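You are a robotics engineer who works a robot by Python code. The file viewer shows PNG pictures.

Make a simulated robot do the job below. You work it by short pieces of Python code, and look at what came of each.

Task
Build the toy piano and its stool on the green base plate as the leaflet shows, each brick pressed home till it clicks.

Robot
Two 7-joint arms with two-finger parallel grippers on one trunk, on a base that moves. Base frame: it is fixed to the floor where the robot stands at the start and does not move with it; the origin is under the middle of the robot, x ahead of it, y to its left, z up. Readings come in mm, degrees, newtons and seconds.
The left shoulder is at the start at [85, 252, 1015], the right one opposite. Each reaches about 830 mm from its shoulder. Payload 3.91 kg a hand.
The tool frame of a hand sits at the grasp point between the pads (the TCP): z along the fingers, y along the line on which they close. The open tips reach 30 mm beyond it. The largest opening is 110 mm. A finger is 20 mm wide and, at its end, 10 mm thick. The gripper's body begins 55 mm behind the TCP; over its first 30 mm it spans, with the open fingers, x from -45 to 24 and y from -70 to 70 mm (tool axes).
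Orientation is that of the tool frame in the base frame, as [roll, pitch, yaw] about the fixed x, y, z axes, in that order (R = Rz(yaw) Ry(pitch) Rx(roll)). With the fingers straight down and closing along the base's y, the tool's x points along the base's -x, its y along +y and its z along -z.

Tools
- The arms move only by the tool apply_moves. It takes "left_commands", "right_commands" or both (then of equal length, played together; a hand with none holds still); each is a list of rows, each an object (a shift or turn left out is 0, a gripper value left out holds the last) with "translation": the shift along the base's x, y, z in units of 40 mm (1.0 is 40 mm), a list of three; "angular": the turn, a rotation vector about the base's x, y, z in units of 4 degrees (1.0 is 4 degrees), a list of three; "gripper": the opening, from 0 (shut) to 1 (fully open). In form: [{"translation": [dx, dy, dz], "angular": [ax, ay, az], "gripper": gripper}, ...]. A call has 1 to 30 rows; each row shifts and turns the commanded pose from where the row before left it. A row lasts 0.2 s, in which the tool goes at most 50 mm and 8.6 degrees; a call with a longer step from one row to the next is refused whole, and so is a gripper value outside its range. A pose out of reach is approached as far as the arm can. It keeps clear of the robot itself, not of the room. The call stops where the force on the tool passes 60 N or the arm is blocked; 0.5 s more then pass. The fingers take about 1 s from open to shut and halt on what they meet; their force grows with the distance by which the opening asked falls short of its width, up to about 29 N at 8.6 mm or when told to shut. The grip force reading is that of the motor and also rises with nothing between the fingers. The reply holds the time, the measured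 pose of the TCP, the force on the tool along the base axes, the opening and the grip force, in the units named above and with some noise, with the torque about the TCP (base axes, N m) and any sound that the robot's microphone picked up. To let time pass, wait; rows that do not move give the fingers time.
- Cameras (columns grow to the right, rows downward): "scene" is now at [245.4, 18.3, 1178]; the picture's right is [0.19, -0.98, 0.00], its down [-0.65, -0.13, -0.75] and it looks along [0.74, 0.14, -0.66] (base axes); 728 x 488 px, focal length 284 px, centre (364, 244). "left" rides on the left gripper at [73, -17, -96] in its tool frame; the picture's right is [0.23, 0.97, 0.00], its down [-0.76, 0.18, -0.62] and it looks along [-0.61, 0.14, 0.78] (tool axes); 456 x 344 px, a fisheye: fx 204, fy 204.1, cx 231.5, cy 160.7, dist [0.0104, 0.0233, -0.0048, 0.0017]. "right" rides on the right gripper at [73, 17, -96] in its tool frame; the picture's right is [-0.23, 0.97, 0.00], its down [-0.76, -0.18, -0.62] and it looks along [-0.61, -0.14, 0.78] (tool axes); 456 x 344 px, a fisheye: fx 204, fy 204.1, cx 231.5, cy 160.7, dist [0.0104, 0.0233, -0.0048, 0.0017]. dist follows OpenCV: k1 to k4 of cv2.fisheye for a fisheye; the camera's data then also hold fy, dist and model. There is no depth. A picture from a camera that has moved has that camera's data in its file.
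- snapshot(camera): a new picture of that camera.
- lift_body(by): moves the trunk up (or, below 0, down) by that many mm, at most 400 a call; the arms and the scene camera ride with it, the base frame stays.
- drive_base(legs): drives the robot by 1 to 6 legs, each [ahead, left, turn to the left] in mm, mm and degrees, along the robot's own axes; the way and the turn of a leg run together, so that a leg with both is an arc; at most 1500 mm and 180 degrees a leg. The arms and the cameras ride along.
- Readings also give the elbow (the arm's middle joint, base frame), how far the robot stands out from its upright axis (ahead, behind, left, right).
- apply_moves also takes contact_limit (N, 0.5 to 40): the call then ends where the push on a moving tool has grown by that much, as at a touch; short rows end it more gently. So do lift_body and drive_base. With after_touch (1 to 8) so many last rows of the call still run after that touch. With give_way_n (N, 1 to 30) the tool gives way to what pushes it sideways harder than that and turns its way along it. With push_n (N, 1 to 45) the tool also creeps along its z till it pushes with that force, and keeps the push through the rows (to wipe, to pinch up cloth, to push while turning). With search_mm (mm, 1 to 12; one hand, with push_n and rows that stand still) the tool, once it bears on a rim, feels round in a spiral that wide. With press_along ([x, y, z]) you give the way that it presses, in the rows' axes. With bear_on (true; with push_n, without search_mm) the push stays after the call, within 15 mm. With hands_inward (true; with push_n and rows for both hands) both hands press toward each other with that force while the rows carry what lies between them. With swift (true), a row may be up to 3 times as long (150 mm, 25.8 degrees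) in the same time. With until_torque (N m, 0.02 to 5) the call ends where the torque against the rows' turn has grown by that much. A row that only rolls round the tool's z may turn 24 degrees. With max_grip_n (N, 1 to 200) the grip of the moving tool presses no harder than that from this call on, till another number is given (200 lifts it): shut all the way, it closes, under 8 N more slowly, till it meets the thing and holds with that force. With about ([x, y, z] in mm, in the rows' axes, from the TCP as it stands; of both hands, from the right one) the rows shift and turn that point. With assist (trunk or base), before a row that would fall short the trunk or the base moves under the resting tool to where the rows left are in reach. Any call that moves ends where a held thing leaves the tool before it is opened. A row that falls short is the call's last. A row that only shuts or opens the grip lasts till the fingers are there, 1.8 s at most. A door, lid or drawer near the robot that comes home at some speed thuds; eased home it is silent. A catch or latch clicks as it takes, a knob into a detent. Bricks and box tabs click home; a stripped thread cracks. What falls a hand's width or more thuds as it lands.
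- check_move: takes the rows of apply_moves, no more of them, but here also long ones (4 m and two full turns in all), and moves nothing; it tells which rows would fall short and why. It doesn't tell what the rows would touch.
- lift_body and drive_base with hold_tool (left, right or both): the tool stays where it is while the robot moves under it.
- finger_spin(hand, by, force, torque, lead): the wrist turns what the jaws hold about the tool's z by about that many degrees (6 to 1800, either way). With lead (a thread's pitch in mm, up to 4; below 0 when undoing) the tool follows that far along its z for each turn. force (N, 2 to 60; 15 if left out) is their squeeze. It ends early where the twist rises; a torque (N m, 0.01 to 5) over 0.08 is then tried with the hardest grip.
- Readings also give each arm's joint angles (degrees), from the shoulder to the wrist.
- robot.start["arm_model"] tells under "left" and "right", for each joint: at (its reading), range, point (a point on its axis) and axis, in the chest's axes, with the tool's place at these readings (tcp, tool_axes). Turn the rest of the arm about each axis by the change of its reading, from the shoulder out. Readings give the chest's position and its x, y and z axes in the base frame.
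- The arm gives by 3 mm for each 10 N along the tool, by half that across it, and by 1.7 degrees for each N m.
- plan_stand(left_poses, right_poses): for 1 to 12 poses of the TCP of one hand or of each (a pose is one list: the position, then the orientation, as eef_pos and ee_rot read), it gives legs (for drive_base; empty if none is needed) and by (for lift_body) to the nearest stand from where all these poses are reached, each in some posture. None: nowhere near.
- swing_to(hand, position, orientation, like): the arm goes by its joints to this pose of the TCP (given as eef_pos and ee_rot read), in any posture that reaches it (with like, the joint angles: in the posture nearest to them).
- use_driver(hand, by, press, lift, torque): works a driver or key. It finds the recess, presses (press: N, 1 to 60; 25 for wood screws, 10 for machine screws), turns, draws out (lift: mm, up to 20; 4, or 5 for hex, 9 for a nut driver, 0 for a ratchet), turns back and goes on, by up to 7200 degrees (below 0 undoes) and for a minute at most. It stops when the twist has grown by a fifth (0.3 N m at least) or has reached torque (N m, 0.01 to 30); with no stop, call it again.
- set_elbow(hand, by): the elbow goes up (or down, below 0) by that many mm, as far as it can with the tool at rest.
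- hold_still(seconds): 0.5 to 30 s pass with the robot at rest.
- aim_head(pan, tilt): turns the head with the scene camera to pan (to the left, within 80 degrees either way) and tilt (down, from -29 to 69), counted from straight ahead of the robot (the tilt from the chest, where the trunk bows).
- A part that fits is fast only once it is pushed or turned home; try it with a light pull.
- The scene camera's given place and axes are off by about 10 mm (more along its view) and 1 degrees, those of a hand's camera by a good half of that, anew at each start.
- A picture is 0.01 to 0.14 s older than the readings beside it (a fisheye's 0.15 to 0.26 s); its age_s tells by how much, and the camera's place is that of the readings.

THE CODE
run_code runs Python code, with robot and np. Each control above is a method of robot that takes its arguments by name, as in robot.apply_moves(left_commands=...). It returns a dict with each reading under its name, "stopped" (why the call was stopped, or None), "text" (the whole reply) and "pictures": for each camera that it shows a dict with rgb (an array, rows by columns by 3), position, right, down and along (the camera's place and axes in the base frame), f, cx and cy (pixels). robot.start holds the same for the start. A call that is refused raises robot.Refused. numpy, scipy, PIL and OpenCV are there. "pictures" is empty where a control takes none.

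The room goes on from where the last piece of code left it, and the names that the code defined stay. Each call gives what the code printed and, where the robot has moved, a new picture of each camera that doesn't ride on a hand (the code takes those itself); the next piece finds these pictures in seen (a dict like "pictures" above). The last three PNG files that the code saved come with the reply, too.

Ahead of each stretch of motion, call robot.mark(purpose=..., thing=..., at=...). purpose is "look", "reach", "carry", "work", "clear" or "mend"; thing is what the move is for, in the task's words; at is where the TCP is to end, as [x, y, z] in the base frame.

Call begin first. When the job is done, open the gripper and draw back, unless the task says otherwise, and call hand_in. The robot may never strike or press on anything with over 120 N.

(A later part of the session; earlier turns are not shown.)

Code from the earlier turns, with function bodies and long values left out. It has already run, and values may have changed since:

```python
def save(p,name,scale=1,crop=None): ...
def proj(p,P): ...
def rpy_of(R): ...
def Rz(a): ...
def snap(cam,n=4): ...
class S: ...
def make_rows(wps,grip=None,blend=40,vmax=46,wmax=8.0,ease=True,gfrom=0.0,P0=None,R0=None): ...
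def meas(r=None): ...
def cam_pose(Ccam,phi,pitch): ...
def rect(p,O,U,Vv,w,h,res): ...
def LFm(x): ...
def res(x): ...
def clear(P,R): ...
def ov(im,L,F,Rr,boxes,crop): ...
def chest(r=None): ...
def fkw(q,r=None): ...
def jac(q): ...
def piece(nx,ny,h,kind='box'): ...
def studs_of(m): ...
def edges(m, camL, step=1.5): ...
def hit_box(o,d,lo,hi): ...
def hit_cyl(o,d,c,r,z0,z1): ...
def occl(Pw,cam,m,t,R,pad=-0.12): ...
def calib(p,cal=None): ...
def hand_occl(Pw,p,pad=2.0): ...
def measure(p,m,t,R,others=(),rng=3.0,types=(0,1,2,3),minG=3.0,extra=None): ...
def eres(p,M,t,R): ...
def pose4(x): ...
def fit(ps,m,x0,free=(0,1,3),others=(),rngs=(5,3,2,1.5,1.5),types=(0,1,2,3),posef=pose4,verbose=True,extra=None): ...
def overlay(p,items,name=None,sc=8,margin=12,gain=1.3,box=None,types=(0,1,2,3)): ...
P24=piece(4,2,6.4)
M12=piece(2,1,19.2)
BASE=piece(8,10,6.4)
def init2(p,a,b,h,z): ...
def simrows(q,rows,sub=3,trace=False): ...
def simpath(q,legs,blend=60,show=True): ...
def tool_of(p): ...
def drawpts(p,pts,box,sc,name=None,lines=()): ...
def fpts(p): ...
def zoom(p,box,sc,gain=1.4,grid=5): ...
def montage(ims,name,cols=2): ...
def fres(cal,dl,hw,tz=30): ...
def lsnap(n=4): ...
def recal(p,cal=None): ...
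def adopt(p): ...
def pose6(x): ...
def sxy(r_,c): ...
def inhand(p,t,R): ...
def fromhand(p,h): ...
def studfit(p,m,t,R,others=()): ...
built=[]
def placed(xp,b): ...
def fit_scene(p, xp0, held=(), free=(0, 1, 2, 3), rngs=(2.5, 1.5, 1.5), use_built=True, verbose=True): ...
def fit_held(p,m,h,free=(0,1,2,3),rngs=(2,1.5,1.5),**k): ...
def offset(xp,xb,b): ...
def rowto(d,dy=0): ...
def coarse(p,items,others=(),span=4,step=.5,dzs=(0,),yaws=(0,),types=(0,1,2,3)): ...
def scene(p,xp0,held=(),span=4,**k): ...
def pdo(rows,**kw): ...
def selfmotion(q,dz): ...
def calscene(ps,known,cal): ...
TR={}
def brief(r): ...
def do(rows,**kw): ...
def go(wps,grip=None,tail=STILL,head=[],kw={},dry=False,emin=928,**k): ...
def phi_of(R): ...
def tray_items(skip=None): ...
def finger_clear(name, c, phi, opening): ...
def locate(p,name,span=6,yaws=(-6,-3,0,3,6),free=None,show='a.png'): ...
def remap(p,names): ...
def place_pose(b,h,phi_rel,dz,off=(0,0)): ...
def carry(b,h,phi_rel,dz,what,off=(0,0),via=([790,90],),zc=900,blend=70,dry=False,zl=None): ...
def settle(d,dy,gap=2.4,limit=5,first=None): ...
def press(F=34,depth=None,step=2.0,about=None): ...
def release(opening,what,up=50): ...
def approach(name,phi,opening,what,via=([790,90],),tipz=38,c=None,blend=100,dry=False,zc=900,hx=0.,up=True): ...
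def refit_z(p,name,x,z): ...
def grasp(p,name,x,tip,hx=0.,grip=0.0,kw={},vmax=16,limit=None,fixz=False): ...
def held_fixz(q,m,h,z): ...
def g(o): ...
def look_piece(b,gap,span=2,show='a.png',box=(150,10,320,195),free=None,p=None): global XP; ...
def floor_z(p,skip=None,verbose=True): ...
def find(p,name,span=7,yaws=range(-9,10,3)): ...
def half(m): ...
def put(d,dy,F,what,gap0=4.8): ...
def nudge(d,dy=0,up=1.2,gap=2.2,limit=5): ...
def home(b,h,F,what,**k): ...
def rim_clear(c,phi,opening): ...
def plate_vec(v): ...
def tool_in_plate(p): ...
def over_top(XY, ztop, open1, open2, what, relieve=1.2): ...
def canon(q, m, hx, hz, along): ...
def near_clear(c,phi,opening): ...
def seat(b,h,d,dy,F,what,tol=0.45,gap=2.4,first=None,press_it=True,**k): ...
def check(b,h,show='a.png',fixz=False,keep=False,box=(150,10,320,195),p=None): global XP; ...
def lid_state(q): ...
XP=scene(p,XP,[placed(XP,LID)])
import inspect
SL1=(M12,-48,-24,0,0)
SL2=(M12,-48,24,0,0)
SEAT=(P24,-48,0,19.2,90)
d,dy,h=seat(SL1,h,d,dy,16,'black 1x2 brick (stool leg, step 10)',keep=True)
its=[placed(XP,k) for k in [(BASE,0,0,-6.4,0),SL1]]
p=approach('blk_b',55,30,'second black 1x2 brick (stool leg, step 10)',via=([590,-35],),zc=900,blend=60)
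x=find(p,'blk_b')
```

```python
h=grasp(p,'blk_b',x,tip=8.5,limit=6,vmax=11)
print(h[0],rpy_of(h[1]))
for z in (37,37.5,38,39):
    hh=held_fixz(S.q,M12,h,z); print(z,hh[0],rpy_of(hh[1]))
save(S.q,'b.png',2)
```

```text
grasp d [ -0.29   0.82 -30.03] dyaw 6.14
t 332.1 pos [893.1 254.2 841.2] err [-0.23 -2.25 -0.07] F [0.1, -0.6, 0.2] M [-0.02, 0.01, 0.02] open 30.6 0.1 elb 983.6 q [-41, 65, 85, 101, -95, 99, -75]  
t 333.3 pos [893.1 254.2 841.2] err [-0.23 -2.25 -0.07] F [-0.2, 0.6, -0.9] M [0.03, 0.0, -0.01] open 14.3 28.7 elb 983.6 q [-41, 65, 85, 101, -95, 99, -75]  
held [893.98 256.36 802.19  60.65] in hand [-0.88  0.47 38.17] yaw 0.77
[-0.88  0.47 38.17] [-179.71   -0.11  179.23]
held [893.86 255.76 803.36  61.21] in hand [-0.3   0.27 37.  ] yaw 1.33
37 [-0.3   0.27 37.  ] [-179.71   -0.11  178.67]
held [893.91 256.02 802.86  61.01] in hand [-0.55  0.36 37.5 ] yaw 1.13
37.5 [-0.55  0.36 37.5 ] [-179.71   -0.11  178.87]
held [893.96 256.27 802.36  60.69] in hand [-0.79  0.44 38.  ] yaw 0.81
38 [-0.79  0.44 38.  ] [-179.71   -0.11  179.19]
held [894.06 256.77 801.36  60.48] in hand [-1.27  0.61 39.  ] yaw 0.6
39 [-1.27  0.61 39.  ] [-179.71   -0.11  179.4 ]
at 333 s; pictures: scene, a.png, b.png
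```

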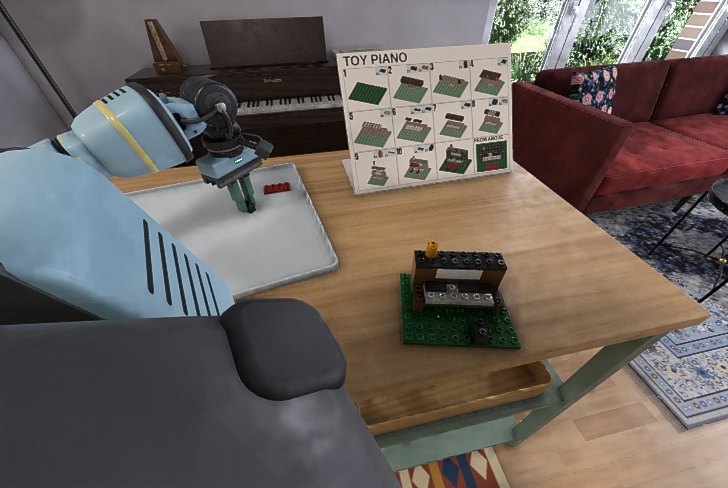

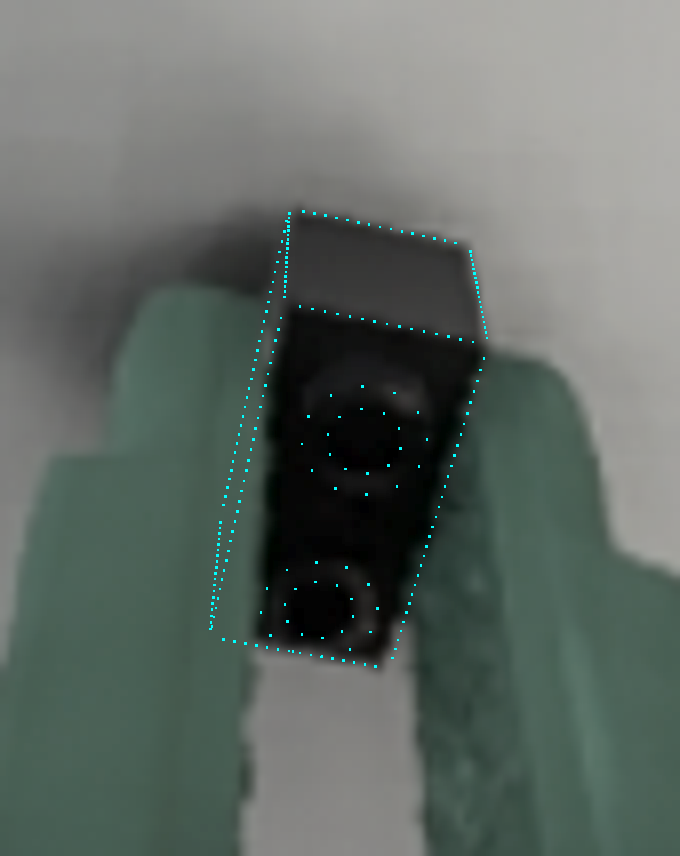

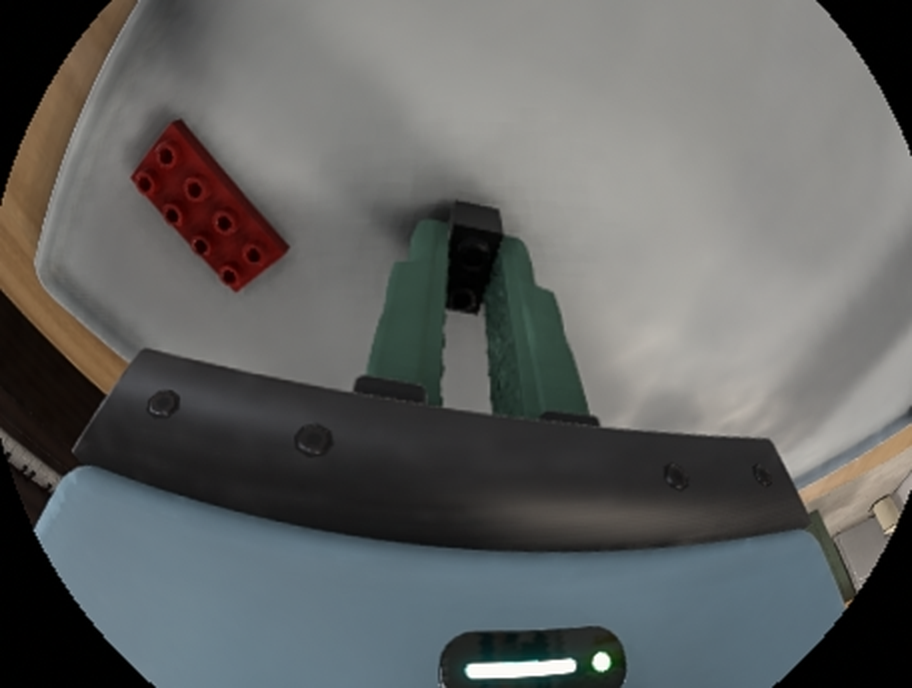

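```python
h=canon(S.q,M12,-0.1,36.9,0)
XPN=np.array([624.2,-135.3,800.3,-3.6])
carry(SL2,h,0,9,'second black 1x2 brick (stool leg, step 10)',via=([590,-30],),zc=895,blend=50)
d,dy,h=check(SL2,h,keep=True,box=(130,40,340,215))
```

```text
t 336.6 pos [ 576. -111.  854.] err [-1.7  -2.62  1.4 ] F [0.6, 0.3, 0.4] M [0.02, 0.02, 0.0] open 14.3 28.5 elb 1042.6 q [-47, 127, 87, 129, -85, 90, -50]  
held [ 576.53 -111.59  814.2    -1.89] in hand [-0.25  0.29 36.9 ] yaw 2.73
plate [ 623.64 -139.12  798.11   -4.  ] n 859 mad 0.082
to go [ 1.07 -0.01 -9.68] yaw 0.42
at 337 s; pictures: scene, a.png
```

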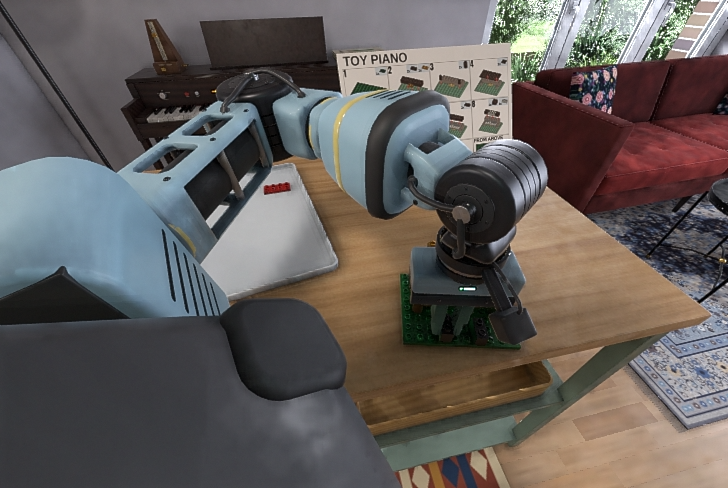

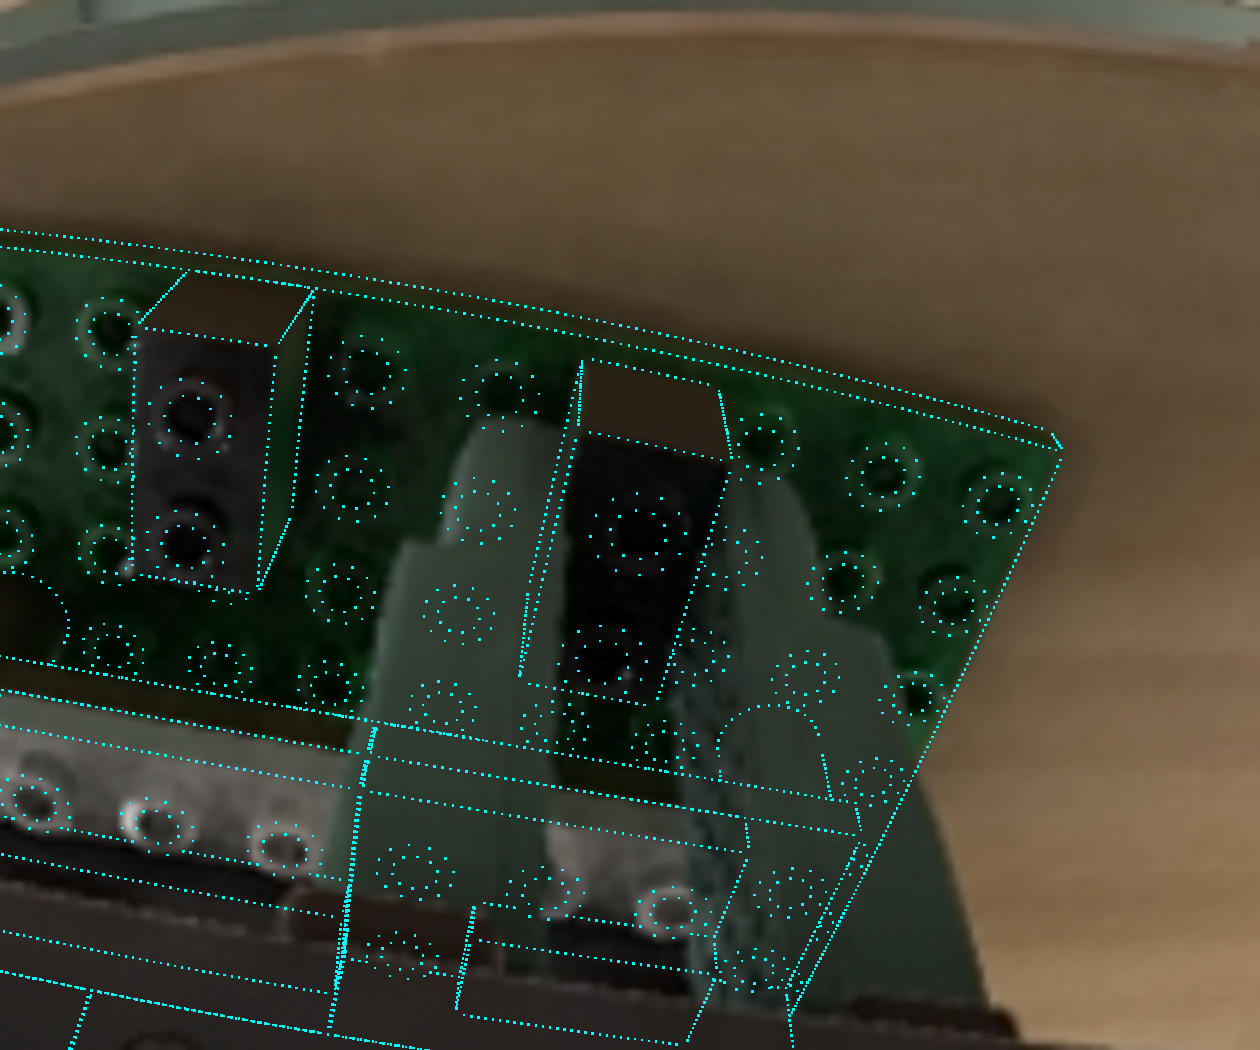

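```python
d,dy,h=seat(SL2,h,d,dy,16,'second black 1x2 brick (stool leg, step 10)',keep=True)
print(S.last.get('heard'))
its=[placed(XP,k) for k in [(BASE,0,0,-6.4,0),SL1,SL2]]; overlay(S.q,its,'a.png',sc=6,box=(140,60,320,195))
```

```text
t 338.5 pos [ 578.9 -109.7  847.1] err [ 0.13 -1.31  0.  ] F [-0.1, -0.1, 0.6] M [0.0, 0.02, 0.01] open 14.3 28.8 elb 1038.1 q [-48, 127, 86, 129, -86, 89, -50]  STOP stopped in row 7 (left hand): the force on the tool changed by as much as was asked; the c
held [ 578.74 -109.39  809.81    1.88] in hand [-0.1   1.19 36.9 ] yaw 5.97
plate [ 623.49 -137.93  799.65   -4.12] n 828 mad 0.082
to go [-1.32 -0.02 -3.76] yaw -0.23
t 340.0 pos [ 577.2 -110.   847.2] err [-0.25 -1.6   1.66] F [0.0, 0.6, 1.2] M [-0.01, 0.01, -0.05] open 14.3 29.0 elb 1038.6 q [-48, 127, 86, 129, -86, 89, -49]  
held [ 576.23 -110.35  808.29    1.9 ] in hand [-0.13  1.2  36.9 ] yaw 6.0
plate [ 622.09 -138.96  799.     -4.11] n 804 mad 0.085
to go [-0.19 -0.09 -2.89] yaw -0.21
t 341.8 pos [ 577.3 -110.4  842.7] err [-0.15 -2.    0.  ] F [-0.4, 0.6, 0.9] M [-0.02, 0.02, 0.05] open 14.3 29.0 elb 1046.5 q [-46, 127, 84, 129, -86, 87, -49] HEARD click STOP stopped in row 6 (left hand): the force on the tool changed by as much as was asked; the c
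held [ 576.72 -109.65  804.94    1.02] in hand [-0.28  1.21 36.9 ] yaw 5.11
plate [ 622.36 -138.27  798.98   -4.09] n 744 mad 0.077
to go [-0.26 -0.11  0.44] yaw -0.19
click
at 342 s; pictures: scene, a.png
```

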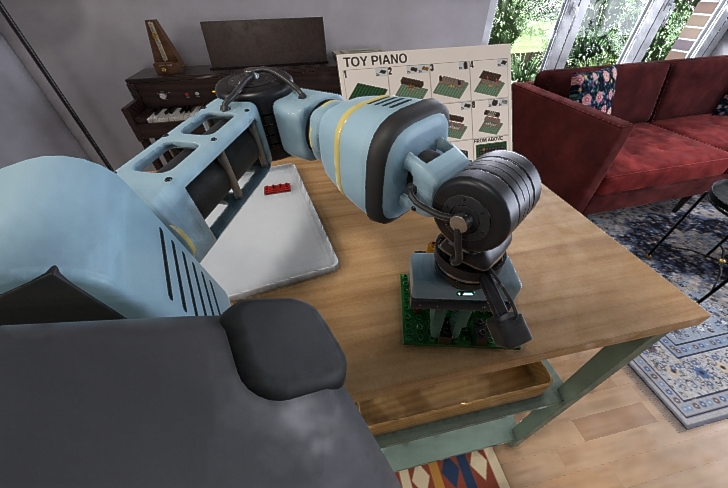

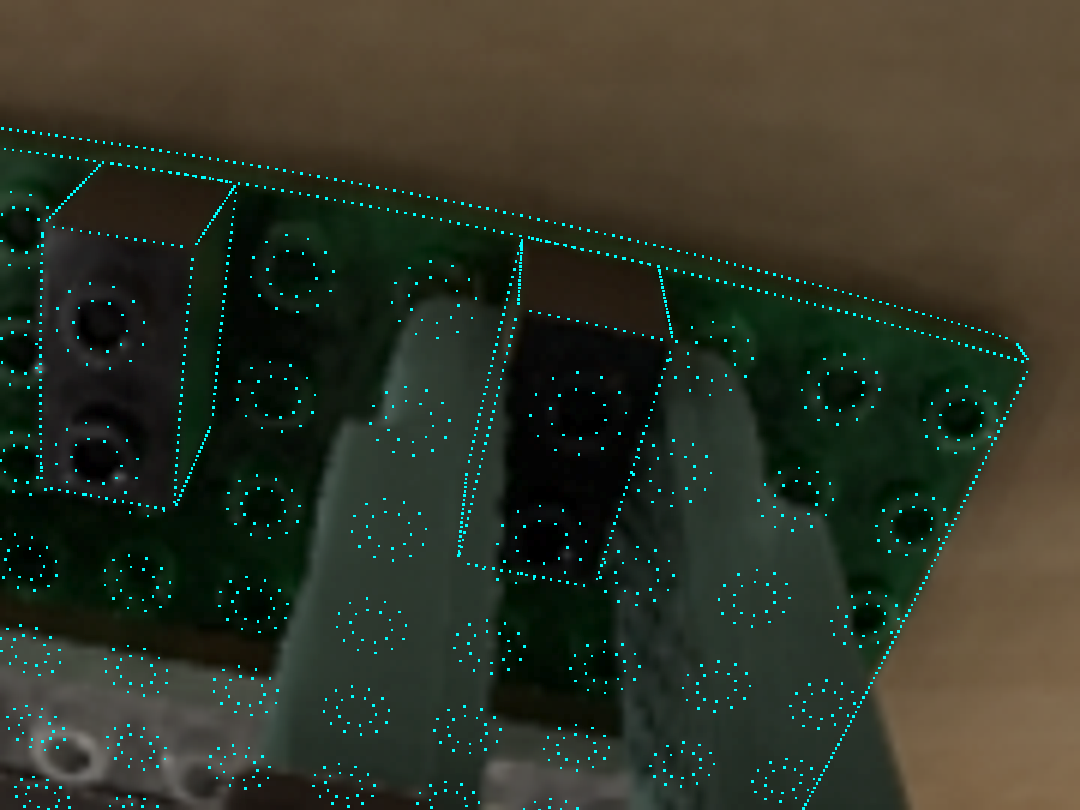

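```python
built.append(SL2)
print('rim',rim_clear(TR['red'],14.2,78))
approach('red',14.2,78,'x',via=([592,-25],),zc=900,blend=50,dry=True)
release(25,'second black 1x2 brick (stool leg, step 10)')
p=approach('red',14.2,78,'red 2x4 plate (stool seat, step 10)',via=([592,-25],),zc=900,blend=50,tipz=30)
x=find(p,'red'); print(x)
x4=fit([p],P24,x,free=(0,1,2,3),others=[],rngs=(2,1.5,1.5,1.5)); print(x4)
```

```text
rim 87.6
clear []
15 every row is in reach elbow min 1006.0 [ -41.   83.   86.   77.  -94.  100. -127.  725.  374. 1011.    0.]
t 342.3 pos [ 577.3 -110.4  842.7] err [-0.15 -2.    0.  ] F [1.6, 0.7, 0.1] M [0.02, 0.02, 0.0] open 24.3 0.1 elb 1046.5 q [-46, 127, 84, 129, -86, 87, -49]  
clear []
t 346.1 pos [980.2 205.2 863.4] err [-0.43 -2.2   0.1 ] F [0.7, -0.2, 1.0] M [0.0, -0.01, 0.01] open 78.2 0.1 elb 1002.0 q [-35, 82, 81, 78, -95, 99, -127]  
   red [979.85 207.29 803.19 104.31] 318 0.19
floor 803.5 from cmd 804.43
fit [979.73 207.22 803.5  104.28] n 318 mad 0.117
[979.73 207.22 803.5  104.28]
fit [979.85 207.29 803.19 104.31] n 318 mad 0.112
[979.85 207.29 803.19 104.31]
at 346 s; pictures: scene, a.png, b.png
```

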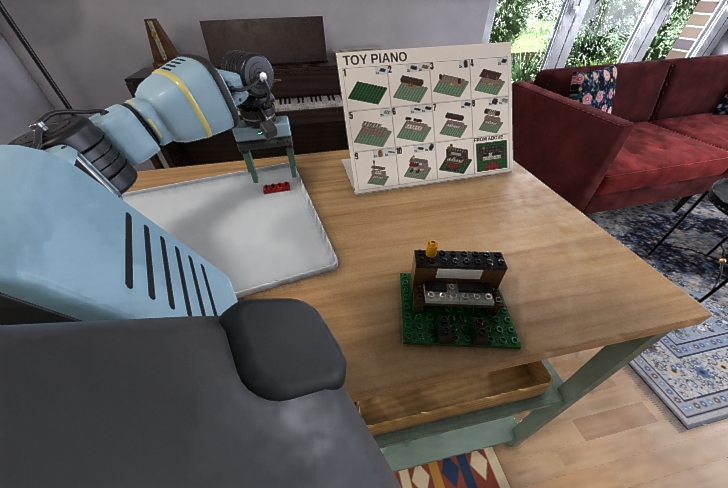

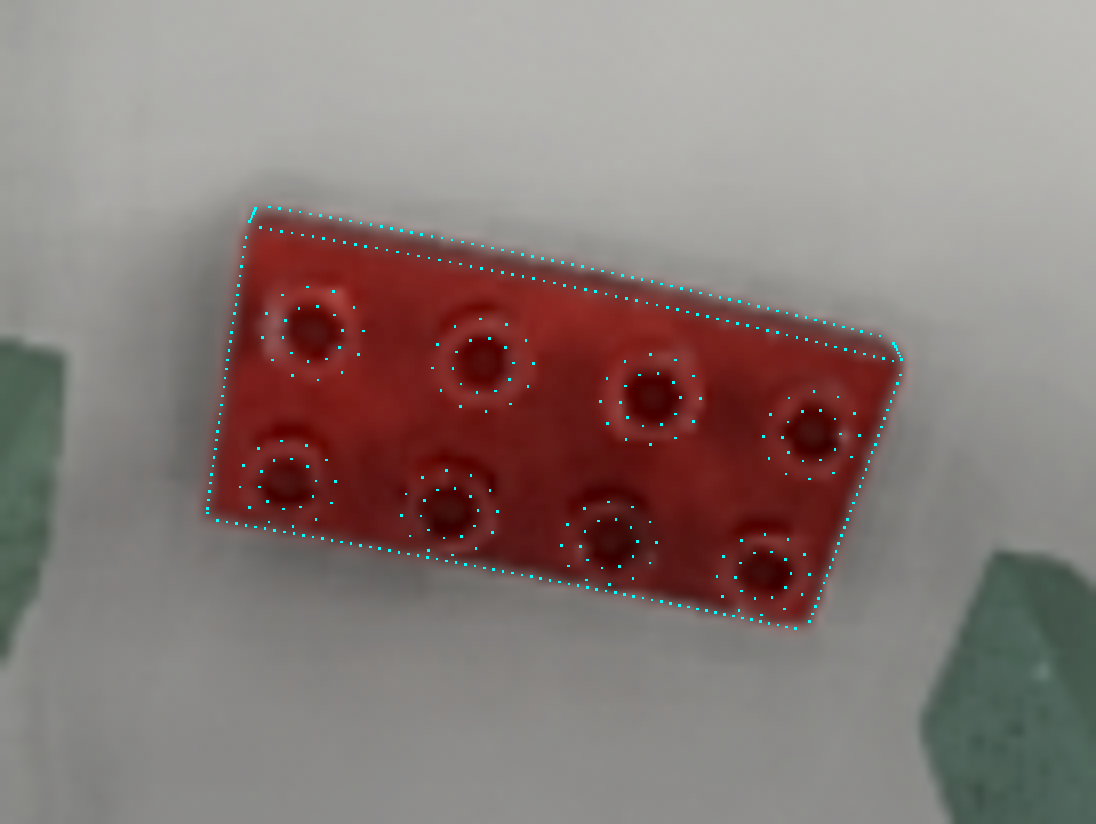

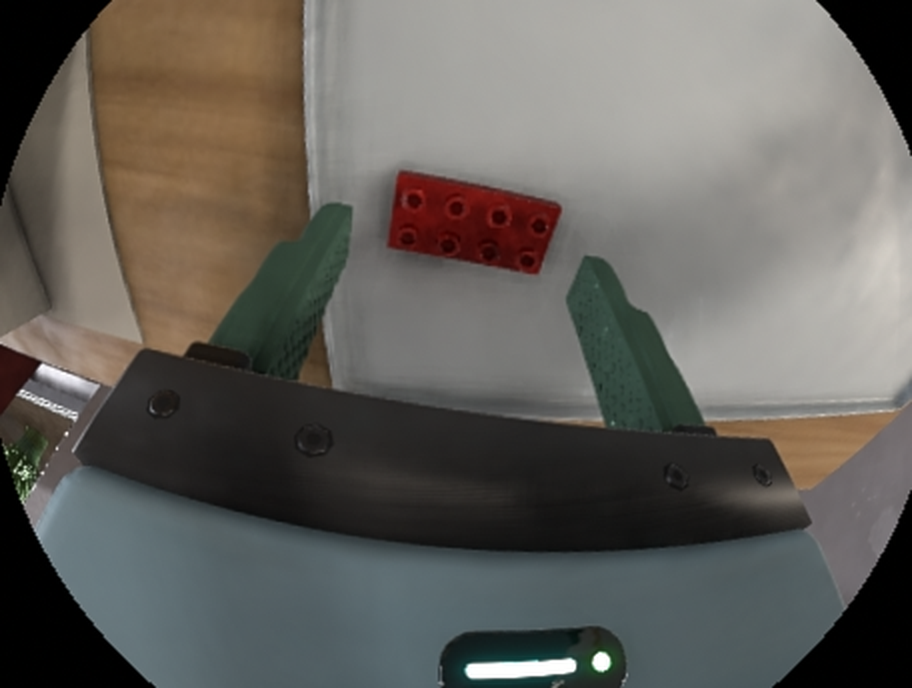

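```python
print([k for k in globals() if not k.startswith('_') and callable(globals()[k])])
from PIL import Image, ImageDraw
im=Image.fromarray(p['rgb']).crop((110,40,260,200)).resize((1050,1120),Image.BICUBIC); dr=ImageDraw.Draw(im)
Rp=Rz(14.3)
for yy,zz,col in [(-50,0,'cyan'),(-55,0,'blue'),(-60,0,'yellow'),(-65,0,'red'),(-55,15,'lime'),(-60,15,'magenta')]:
    for xx in np.linspace(-40,40,17):
        u=proj(p,x[:3]+Rp@np.array([xx,yy,zz])); u=np.ravel(u); a,b=(u[0]+.5-110)*7,(u[1]+.5-40)*7; dr.ellipse([a-2,b-2,a+2,b+2],fill=col)
im.save('a.png')
```

```text
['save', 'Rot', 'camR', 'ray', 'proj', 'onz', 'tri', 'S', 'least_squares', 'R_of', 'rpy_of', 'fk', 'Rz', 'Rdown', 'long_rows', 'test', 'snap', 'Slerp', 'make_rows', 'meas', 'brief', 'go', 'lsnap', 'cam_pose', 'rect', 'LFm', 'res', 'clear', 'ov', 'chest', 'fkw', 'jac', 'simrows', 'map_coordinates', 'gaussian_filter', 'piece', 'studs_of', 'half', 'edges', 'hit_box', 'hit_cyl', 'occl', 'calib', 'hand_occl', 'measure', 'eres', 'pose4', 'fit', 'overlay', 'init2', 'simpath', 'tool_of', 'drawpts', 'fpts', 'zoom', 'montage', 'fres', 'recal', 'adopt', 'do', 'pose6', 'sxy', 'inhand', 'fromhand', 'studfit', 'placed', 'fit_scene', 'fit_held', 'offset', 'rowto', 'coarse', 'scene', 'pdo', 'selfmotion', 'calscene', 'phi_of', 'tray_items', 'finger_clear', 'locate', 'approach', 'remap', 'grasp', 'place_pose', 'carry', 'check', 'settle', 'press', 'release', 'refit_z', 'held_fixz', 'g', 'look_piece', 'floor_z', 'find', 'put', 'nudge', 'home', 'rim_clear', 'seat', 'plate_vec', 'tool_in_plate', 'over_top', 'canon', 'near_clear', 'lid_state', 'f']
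at 346 s; pictures: a.png
```

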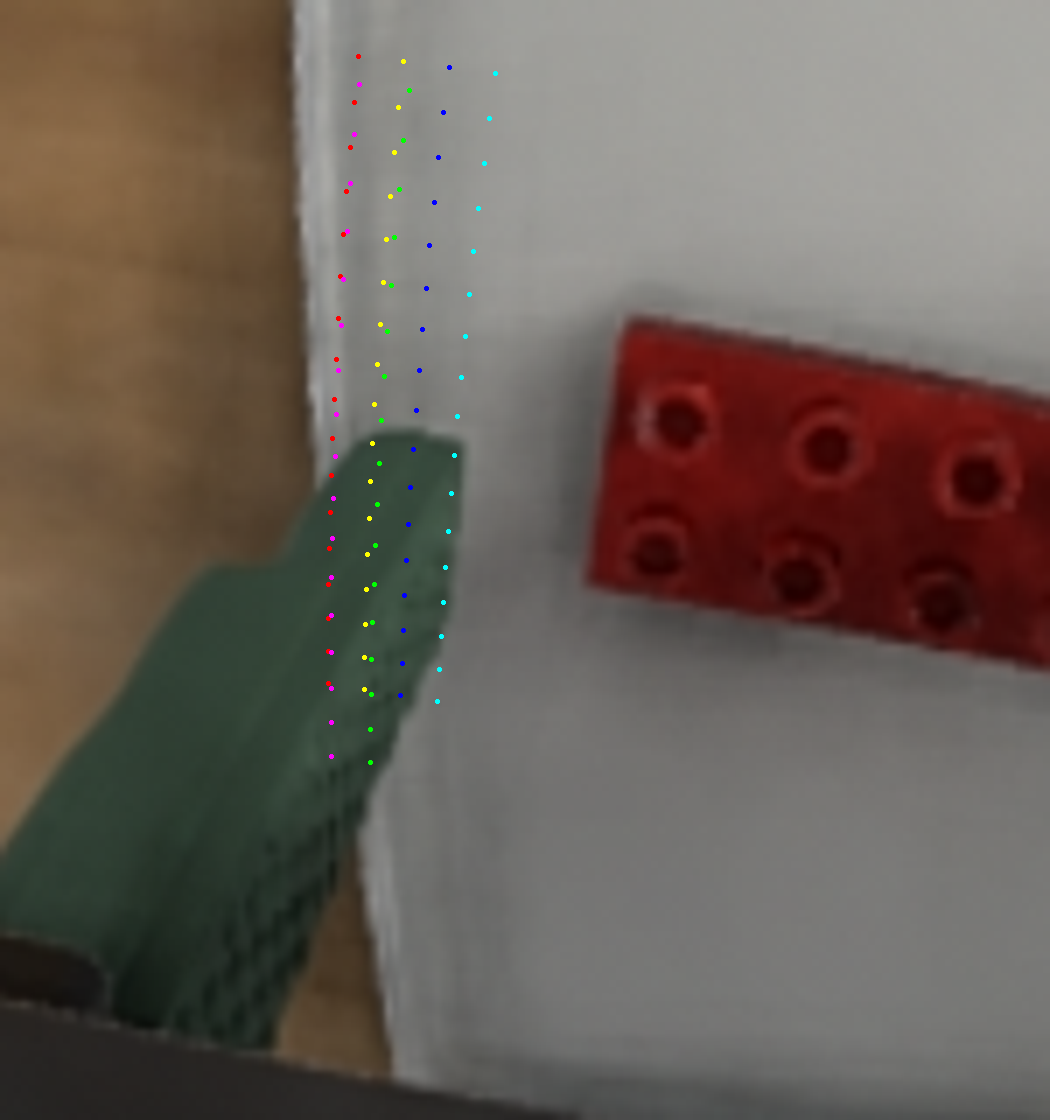

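```python
src=inspect.getsource(grasp).replace('def grasp(','def grasp2(').replace("vmax=vmax,blend=4)[0]","vmax=vmax,blend=4)[0]\n    for r_ in rows: r_['gripper']=74/110")
exec(src)
h=grasp2(p,'red',x4,tip=2.2,limit=6,vmax=11)
print(h[0],rpy_of(h[1])); save(S.q,'b.png',2)
```

```text
grasp d [  0.14   3.04 -27.74] dyaw 0.89
t 347.8 pos [978.8 208.6 835. ] err [-1.97 -1.84 -0.56] F [0.1, 0.3, -0.7] M [0.05, -0.01, 0.01] open 73.9 0.0 elb 1003.9 q [-38, 82, 78, 78, -94, 94, -127]  
t 348.8 pos [979.4 208.1 836.8] err [-1.37 -2.34  1.24] F [-1.3, 0.5, 0.7] M [0.03, -0.01, 0.02] open 63.1 29.1 elb 1003.9 q [-38, 82, 78, 78, -94, 94, -127]  
held [979.08 208.06 803.77 104.21] in hand [-0.07  0.23 32.21] yaw -89.64
[-0.07  0.23 32.21] [-179.7     0.37   89.64]
at 349 s; pictures: scene, a.png, b.png
```

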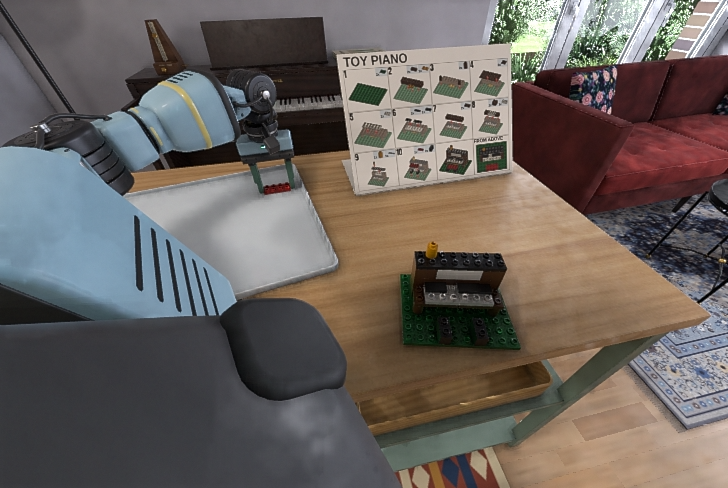

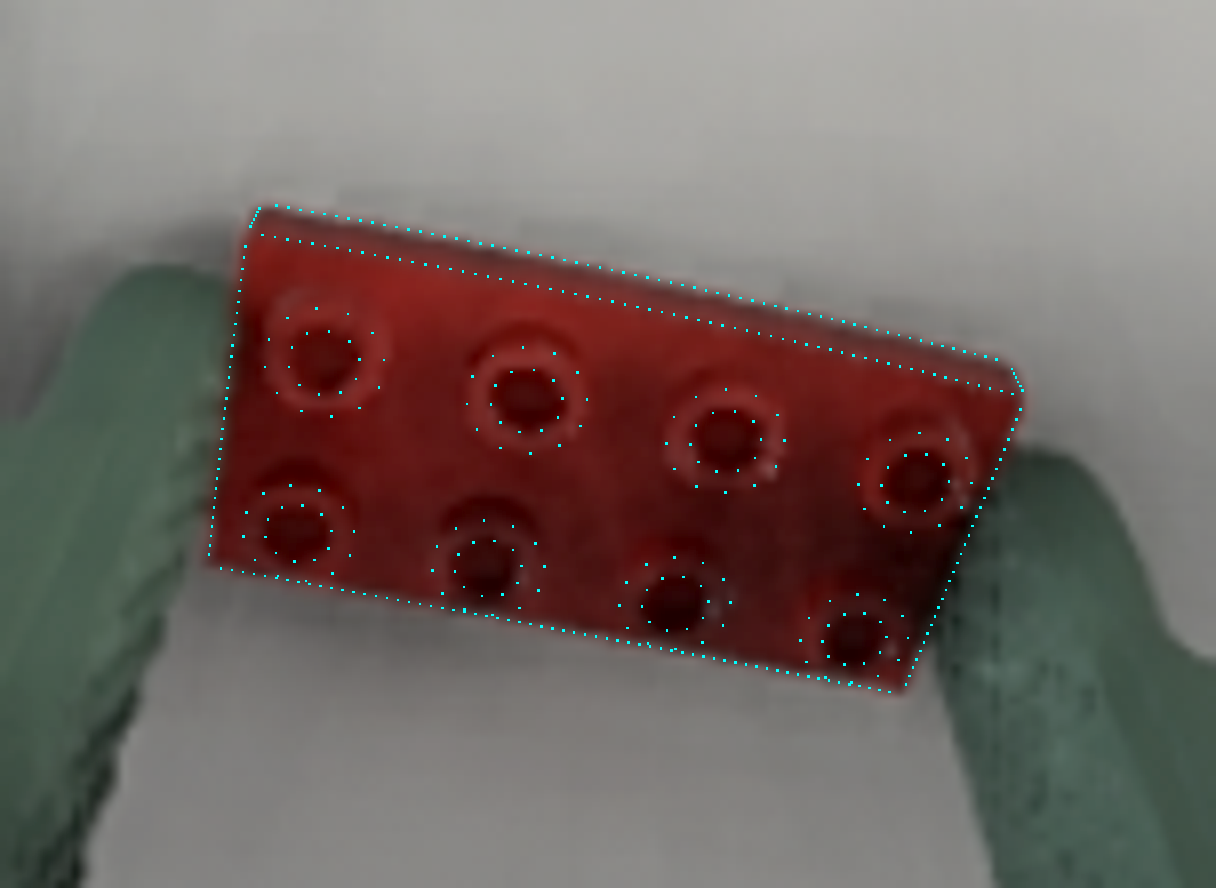

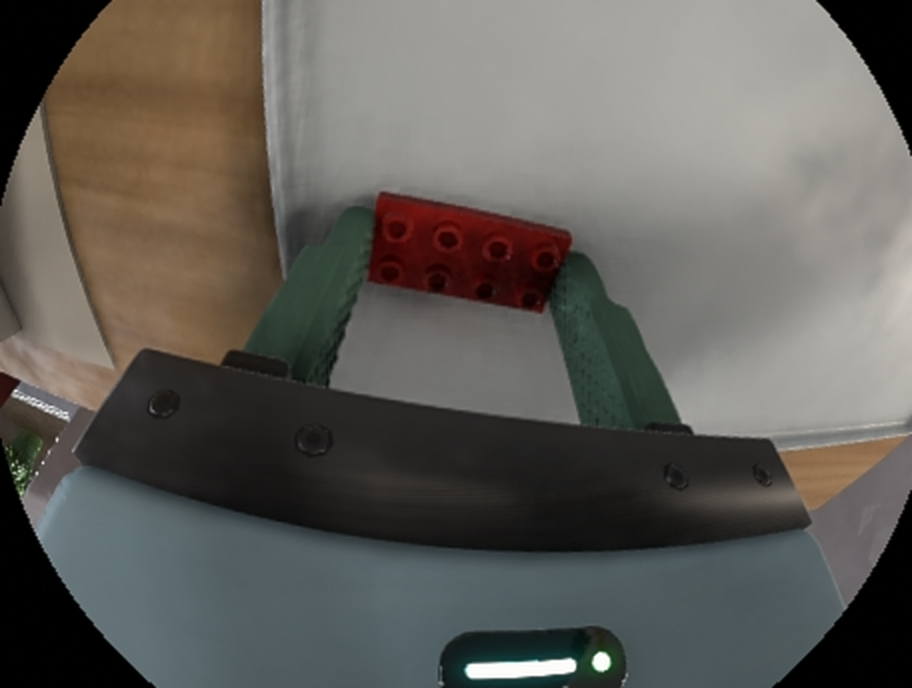

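```python
XPN=np.array([623.9,-135.4,800.3,-3.6])
carry(SEAT,h,0,9,'red 2x4 plate (stool seat, step 10)',via=([592,-25],),zc=903,blend=50)
d,dy,h=check(SEAT,h,box=(130,40,340,215)); save(S.q,'b.png',2)
```

```text
t 352.4 pos [ 574.1 -134.6  868.5] err [-1.81 -1.99  1.39] F [-1.1, 1.1, 3.4] M [0.08, 0.08, 0.01] open 56.7 28.6 elb 1062.4 q [-42, 131, 84, 124, -81, 88, -51]  
held [ 573.23 -135.11  834.51   85.87] in hand [ 0.23  0.33 31.93] yaw -89.6
plate [ 622.03 -138.12  798.25   -3.95] n 679 mad 0.096
to go [  0.91   0.3  -10.66] yaw 0.18
at 352 s; pictures: scene, a.png, b.png
```

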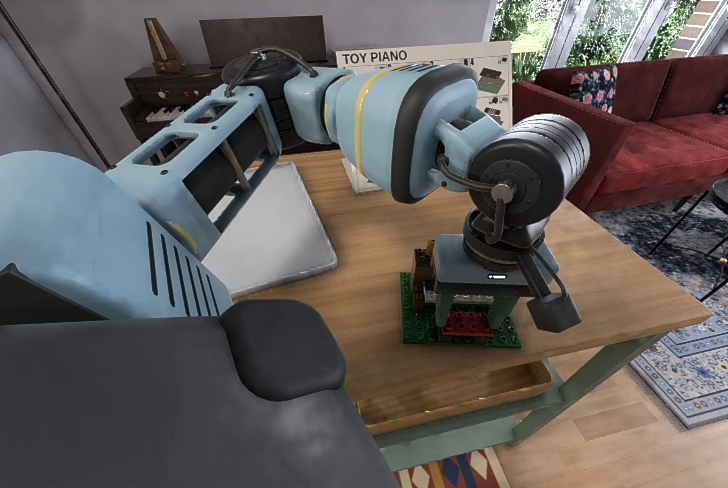

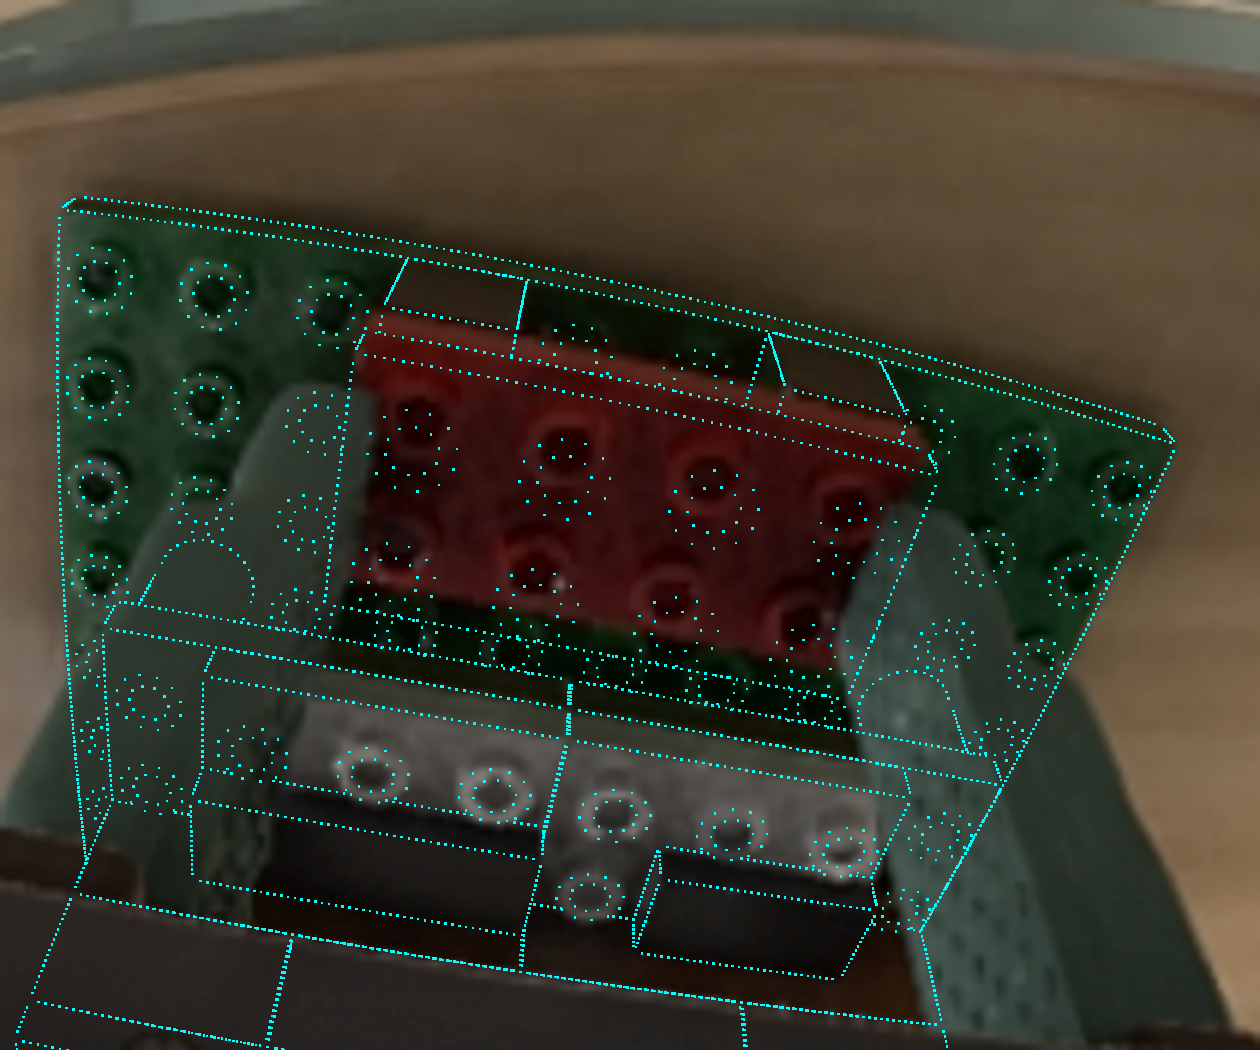

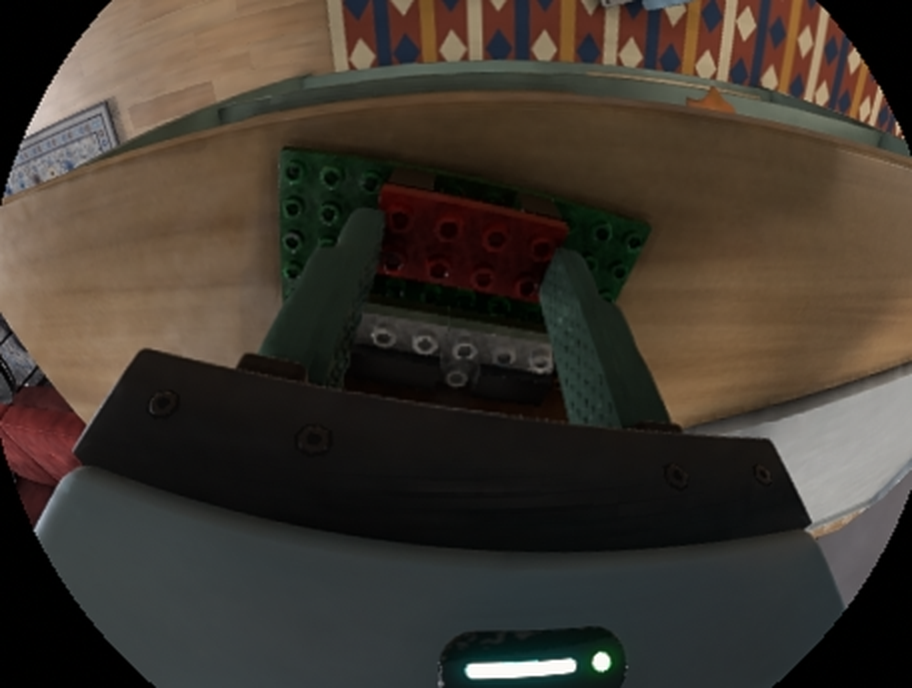

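```python
print(S.last['text'])
q=lsnap(6)
save(q,'a.png',7,(165,70,305,175))
```

```text
t: 352.4
left_eef_pos: [574.1, -134.6, 868.5]
left_ee_rot: [-179.9, 0.2, 175.3]
left_force: [-1.1, 1.1, 3.4]
left_mean force: [-0.38, 0.01, 1.41]
left_moment: [0.08, 0.08, 0.01]
left_opening: 56.7
left_grasp_force: 28.6
left_joint angles: [-41.8, 131.2, 84.1, 124.1, -81.1, 88.5, -50.9]
left_elbow: [768.1, 105.9, 1062.4]
right_eef_pos: [344.6, -266.2, 1107.4]
right_ee_rot: [179.9, 0.0, 121.0]
right_force: [0.5, -0.4, 0.3]
right_mean force: [-0.17, -0.26, 0.1]
right_moment: [0.03, -0.02, -0.01]
right_opening: 109.8
right_grasp_force: 0.1
right_joint angles: [151.2, 20.4, -71.4, 94.0, -61.3, 113.6, -96.2]
right_elbow: [83.8, -357.9, 1159.2]
left joints allow a turn about the tool's z of: [120.0, -220.0]
trunk travel left (down, up): [-273.0, 242.0]
robot x, y, heading: [185.2, 135.9, -59.3]
stands out: [492.0, 320.0, 549.0, 413.0]
chest position: [220.8, 75.5, 1021.1]
chest axes: [[0.4216, -0.7004, -0.5759], [0.8568, 0.5156, 0.0002], [0.2968, -0.4935, 0.8175]]
head pan, tilt: [57.9, 42.0]
at 352 s; pictures: a.png
```

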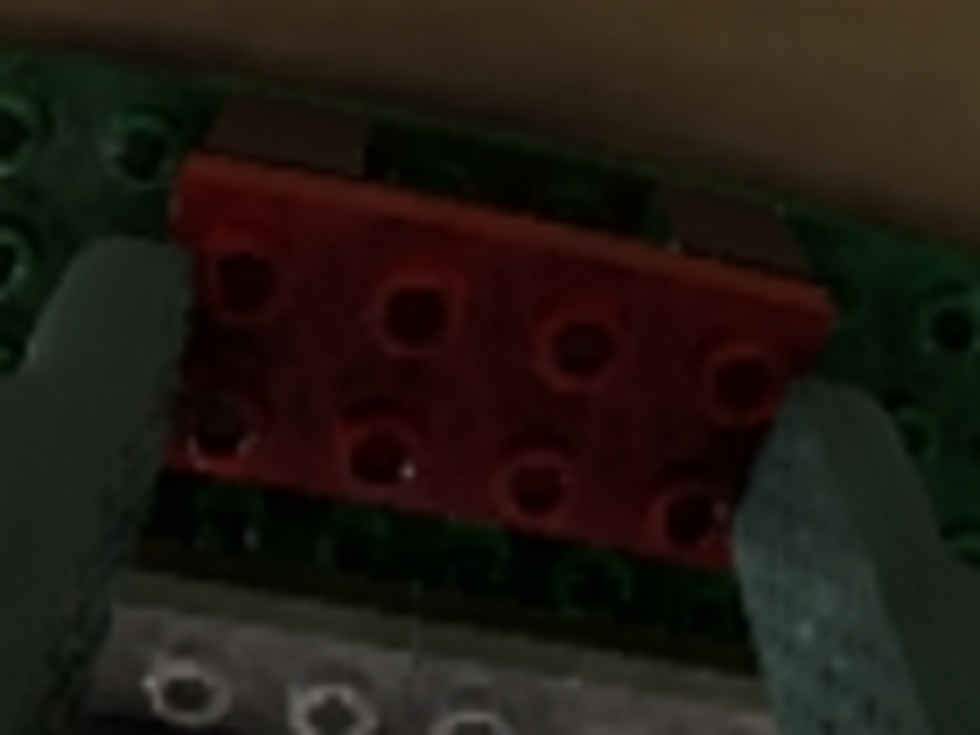

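```python
qs=[lsnap(6) for _ in range(2)]
for q in qs:
    t,R=fromhand(q,h); x0=np.r_[t-[0,0,5],rpy_of(R)[2]]
    x0+=coarse(q,[(P24,*pose4(x0))],span=3,dzs=(-2,-1,0,1,2))
    xb=fit([q],P24,x0,free=range(4),rngs=(2,1.5,1.5,1.5)); hh=inhand(q,*pose4(xb)); print('in hand',hh[0])
    x6=fit([q],P24,np.r_[xb,0,0],free=range(6),posef=pose6,rngs=(2,1.5,1.5,1.5))
    XP=scene(q,XP,[(P24,*pose4(xb))]); d,dy=offset(XP,xb,SEAT); print('6dof',offset(XP,x6,SEAT), inhand(q,*pose6(x6))[0])
overlay(q,[(P24,*pose4(xb))],'a.png',sc=8,box=(165,70,305,175))
overlay(q,[(P24,*pose6(x6))],'b.png',sc=8,box=(165,70,305,175))
s=snap('scene',8); save(s,'c.png',8,(410,270,530,360))
```

```text
fit [ 573.01 -135.37  828.59   85.85] n 271 mad 0.087
in hand [ 0.46  0.09 37.85]
fit [ 573.11 -135.31  828.45   86.05    0.41   -0.33] n 271 mad 0.086
plate [ 621.97 -138.12  798.29   -3.94] n 674 mad 0.095
to go [ 1.07  0.55 -4.7 ] yaw 0.2
to go [ 0.97  0.5  -4.56] yaw 0.01
6dof (array([ 0.97,  0.5 , -4.56]), np.float64(0.007182553088270538)) [ 0.36  0.16 37.99]
fit [ 573.02 -135.37  828.57   85.86] n 271 mad 0.086
in hand [ 0.45  0.09 37.87]
fit [ 573.12 -135.32  828.43   86.02    0.34   -0.31] n 271 mad 0.085
plate [ 621.96 -138.12  798.3    -3.94] n 678 mad 0.093
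to go [ 1.06  0.55 -4.67] yaw 0.2
to go [ 0.96  0.5  -4.53] yaw 0.04
6dof (array([ 0.96,  0.5 , -4.53]), np.float64(0.039309733392116186)) [ 0.36  0.15 38.01]
at 352 s; pictures: a.png, b.png, c.png
```

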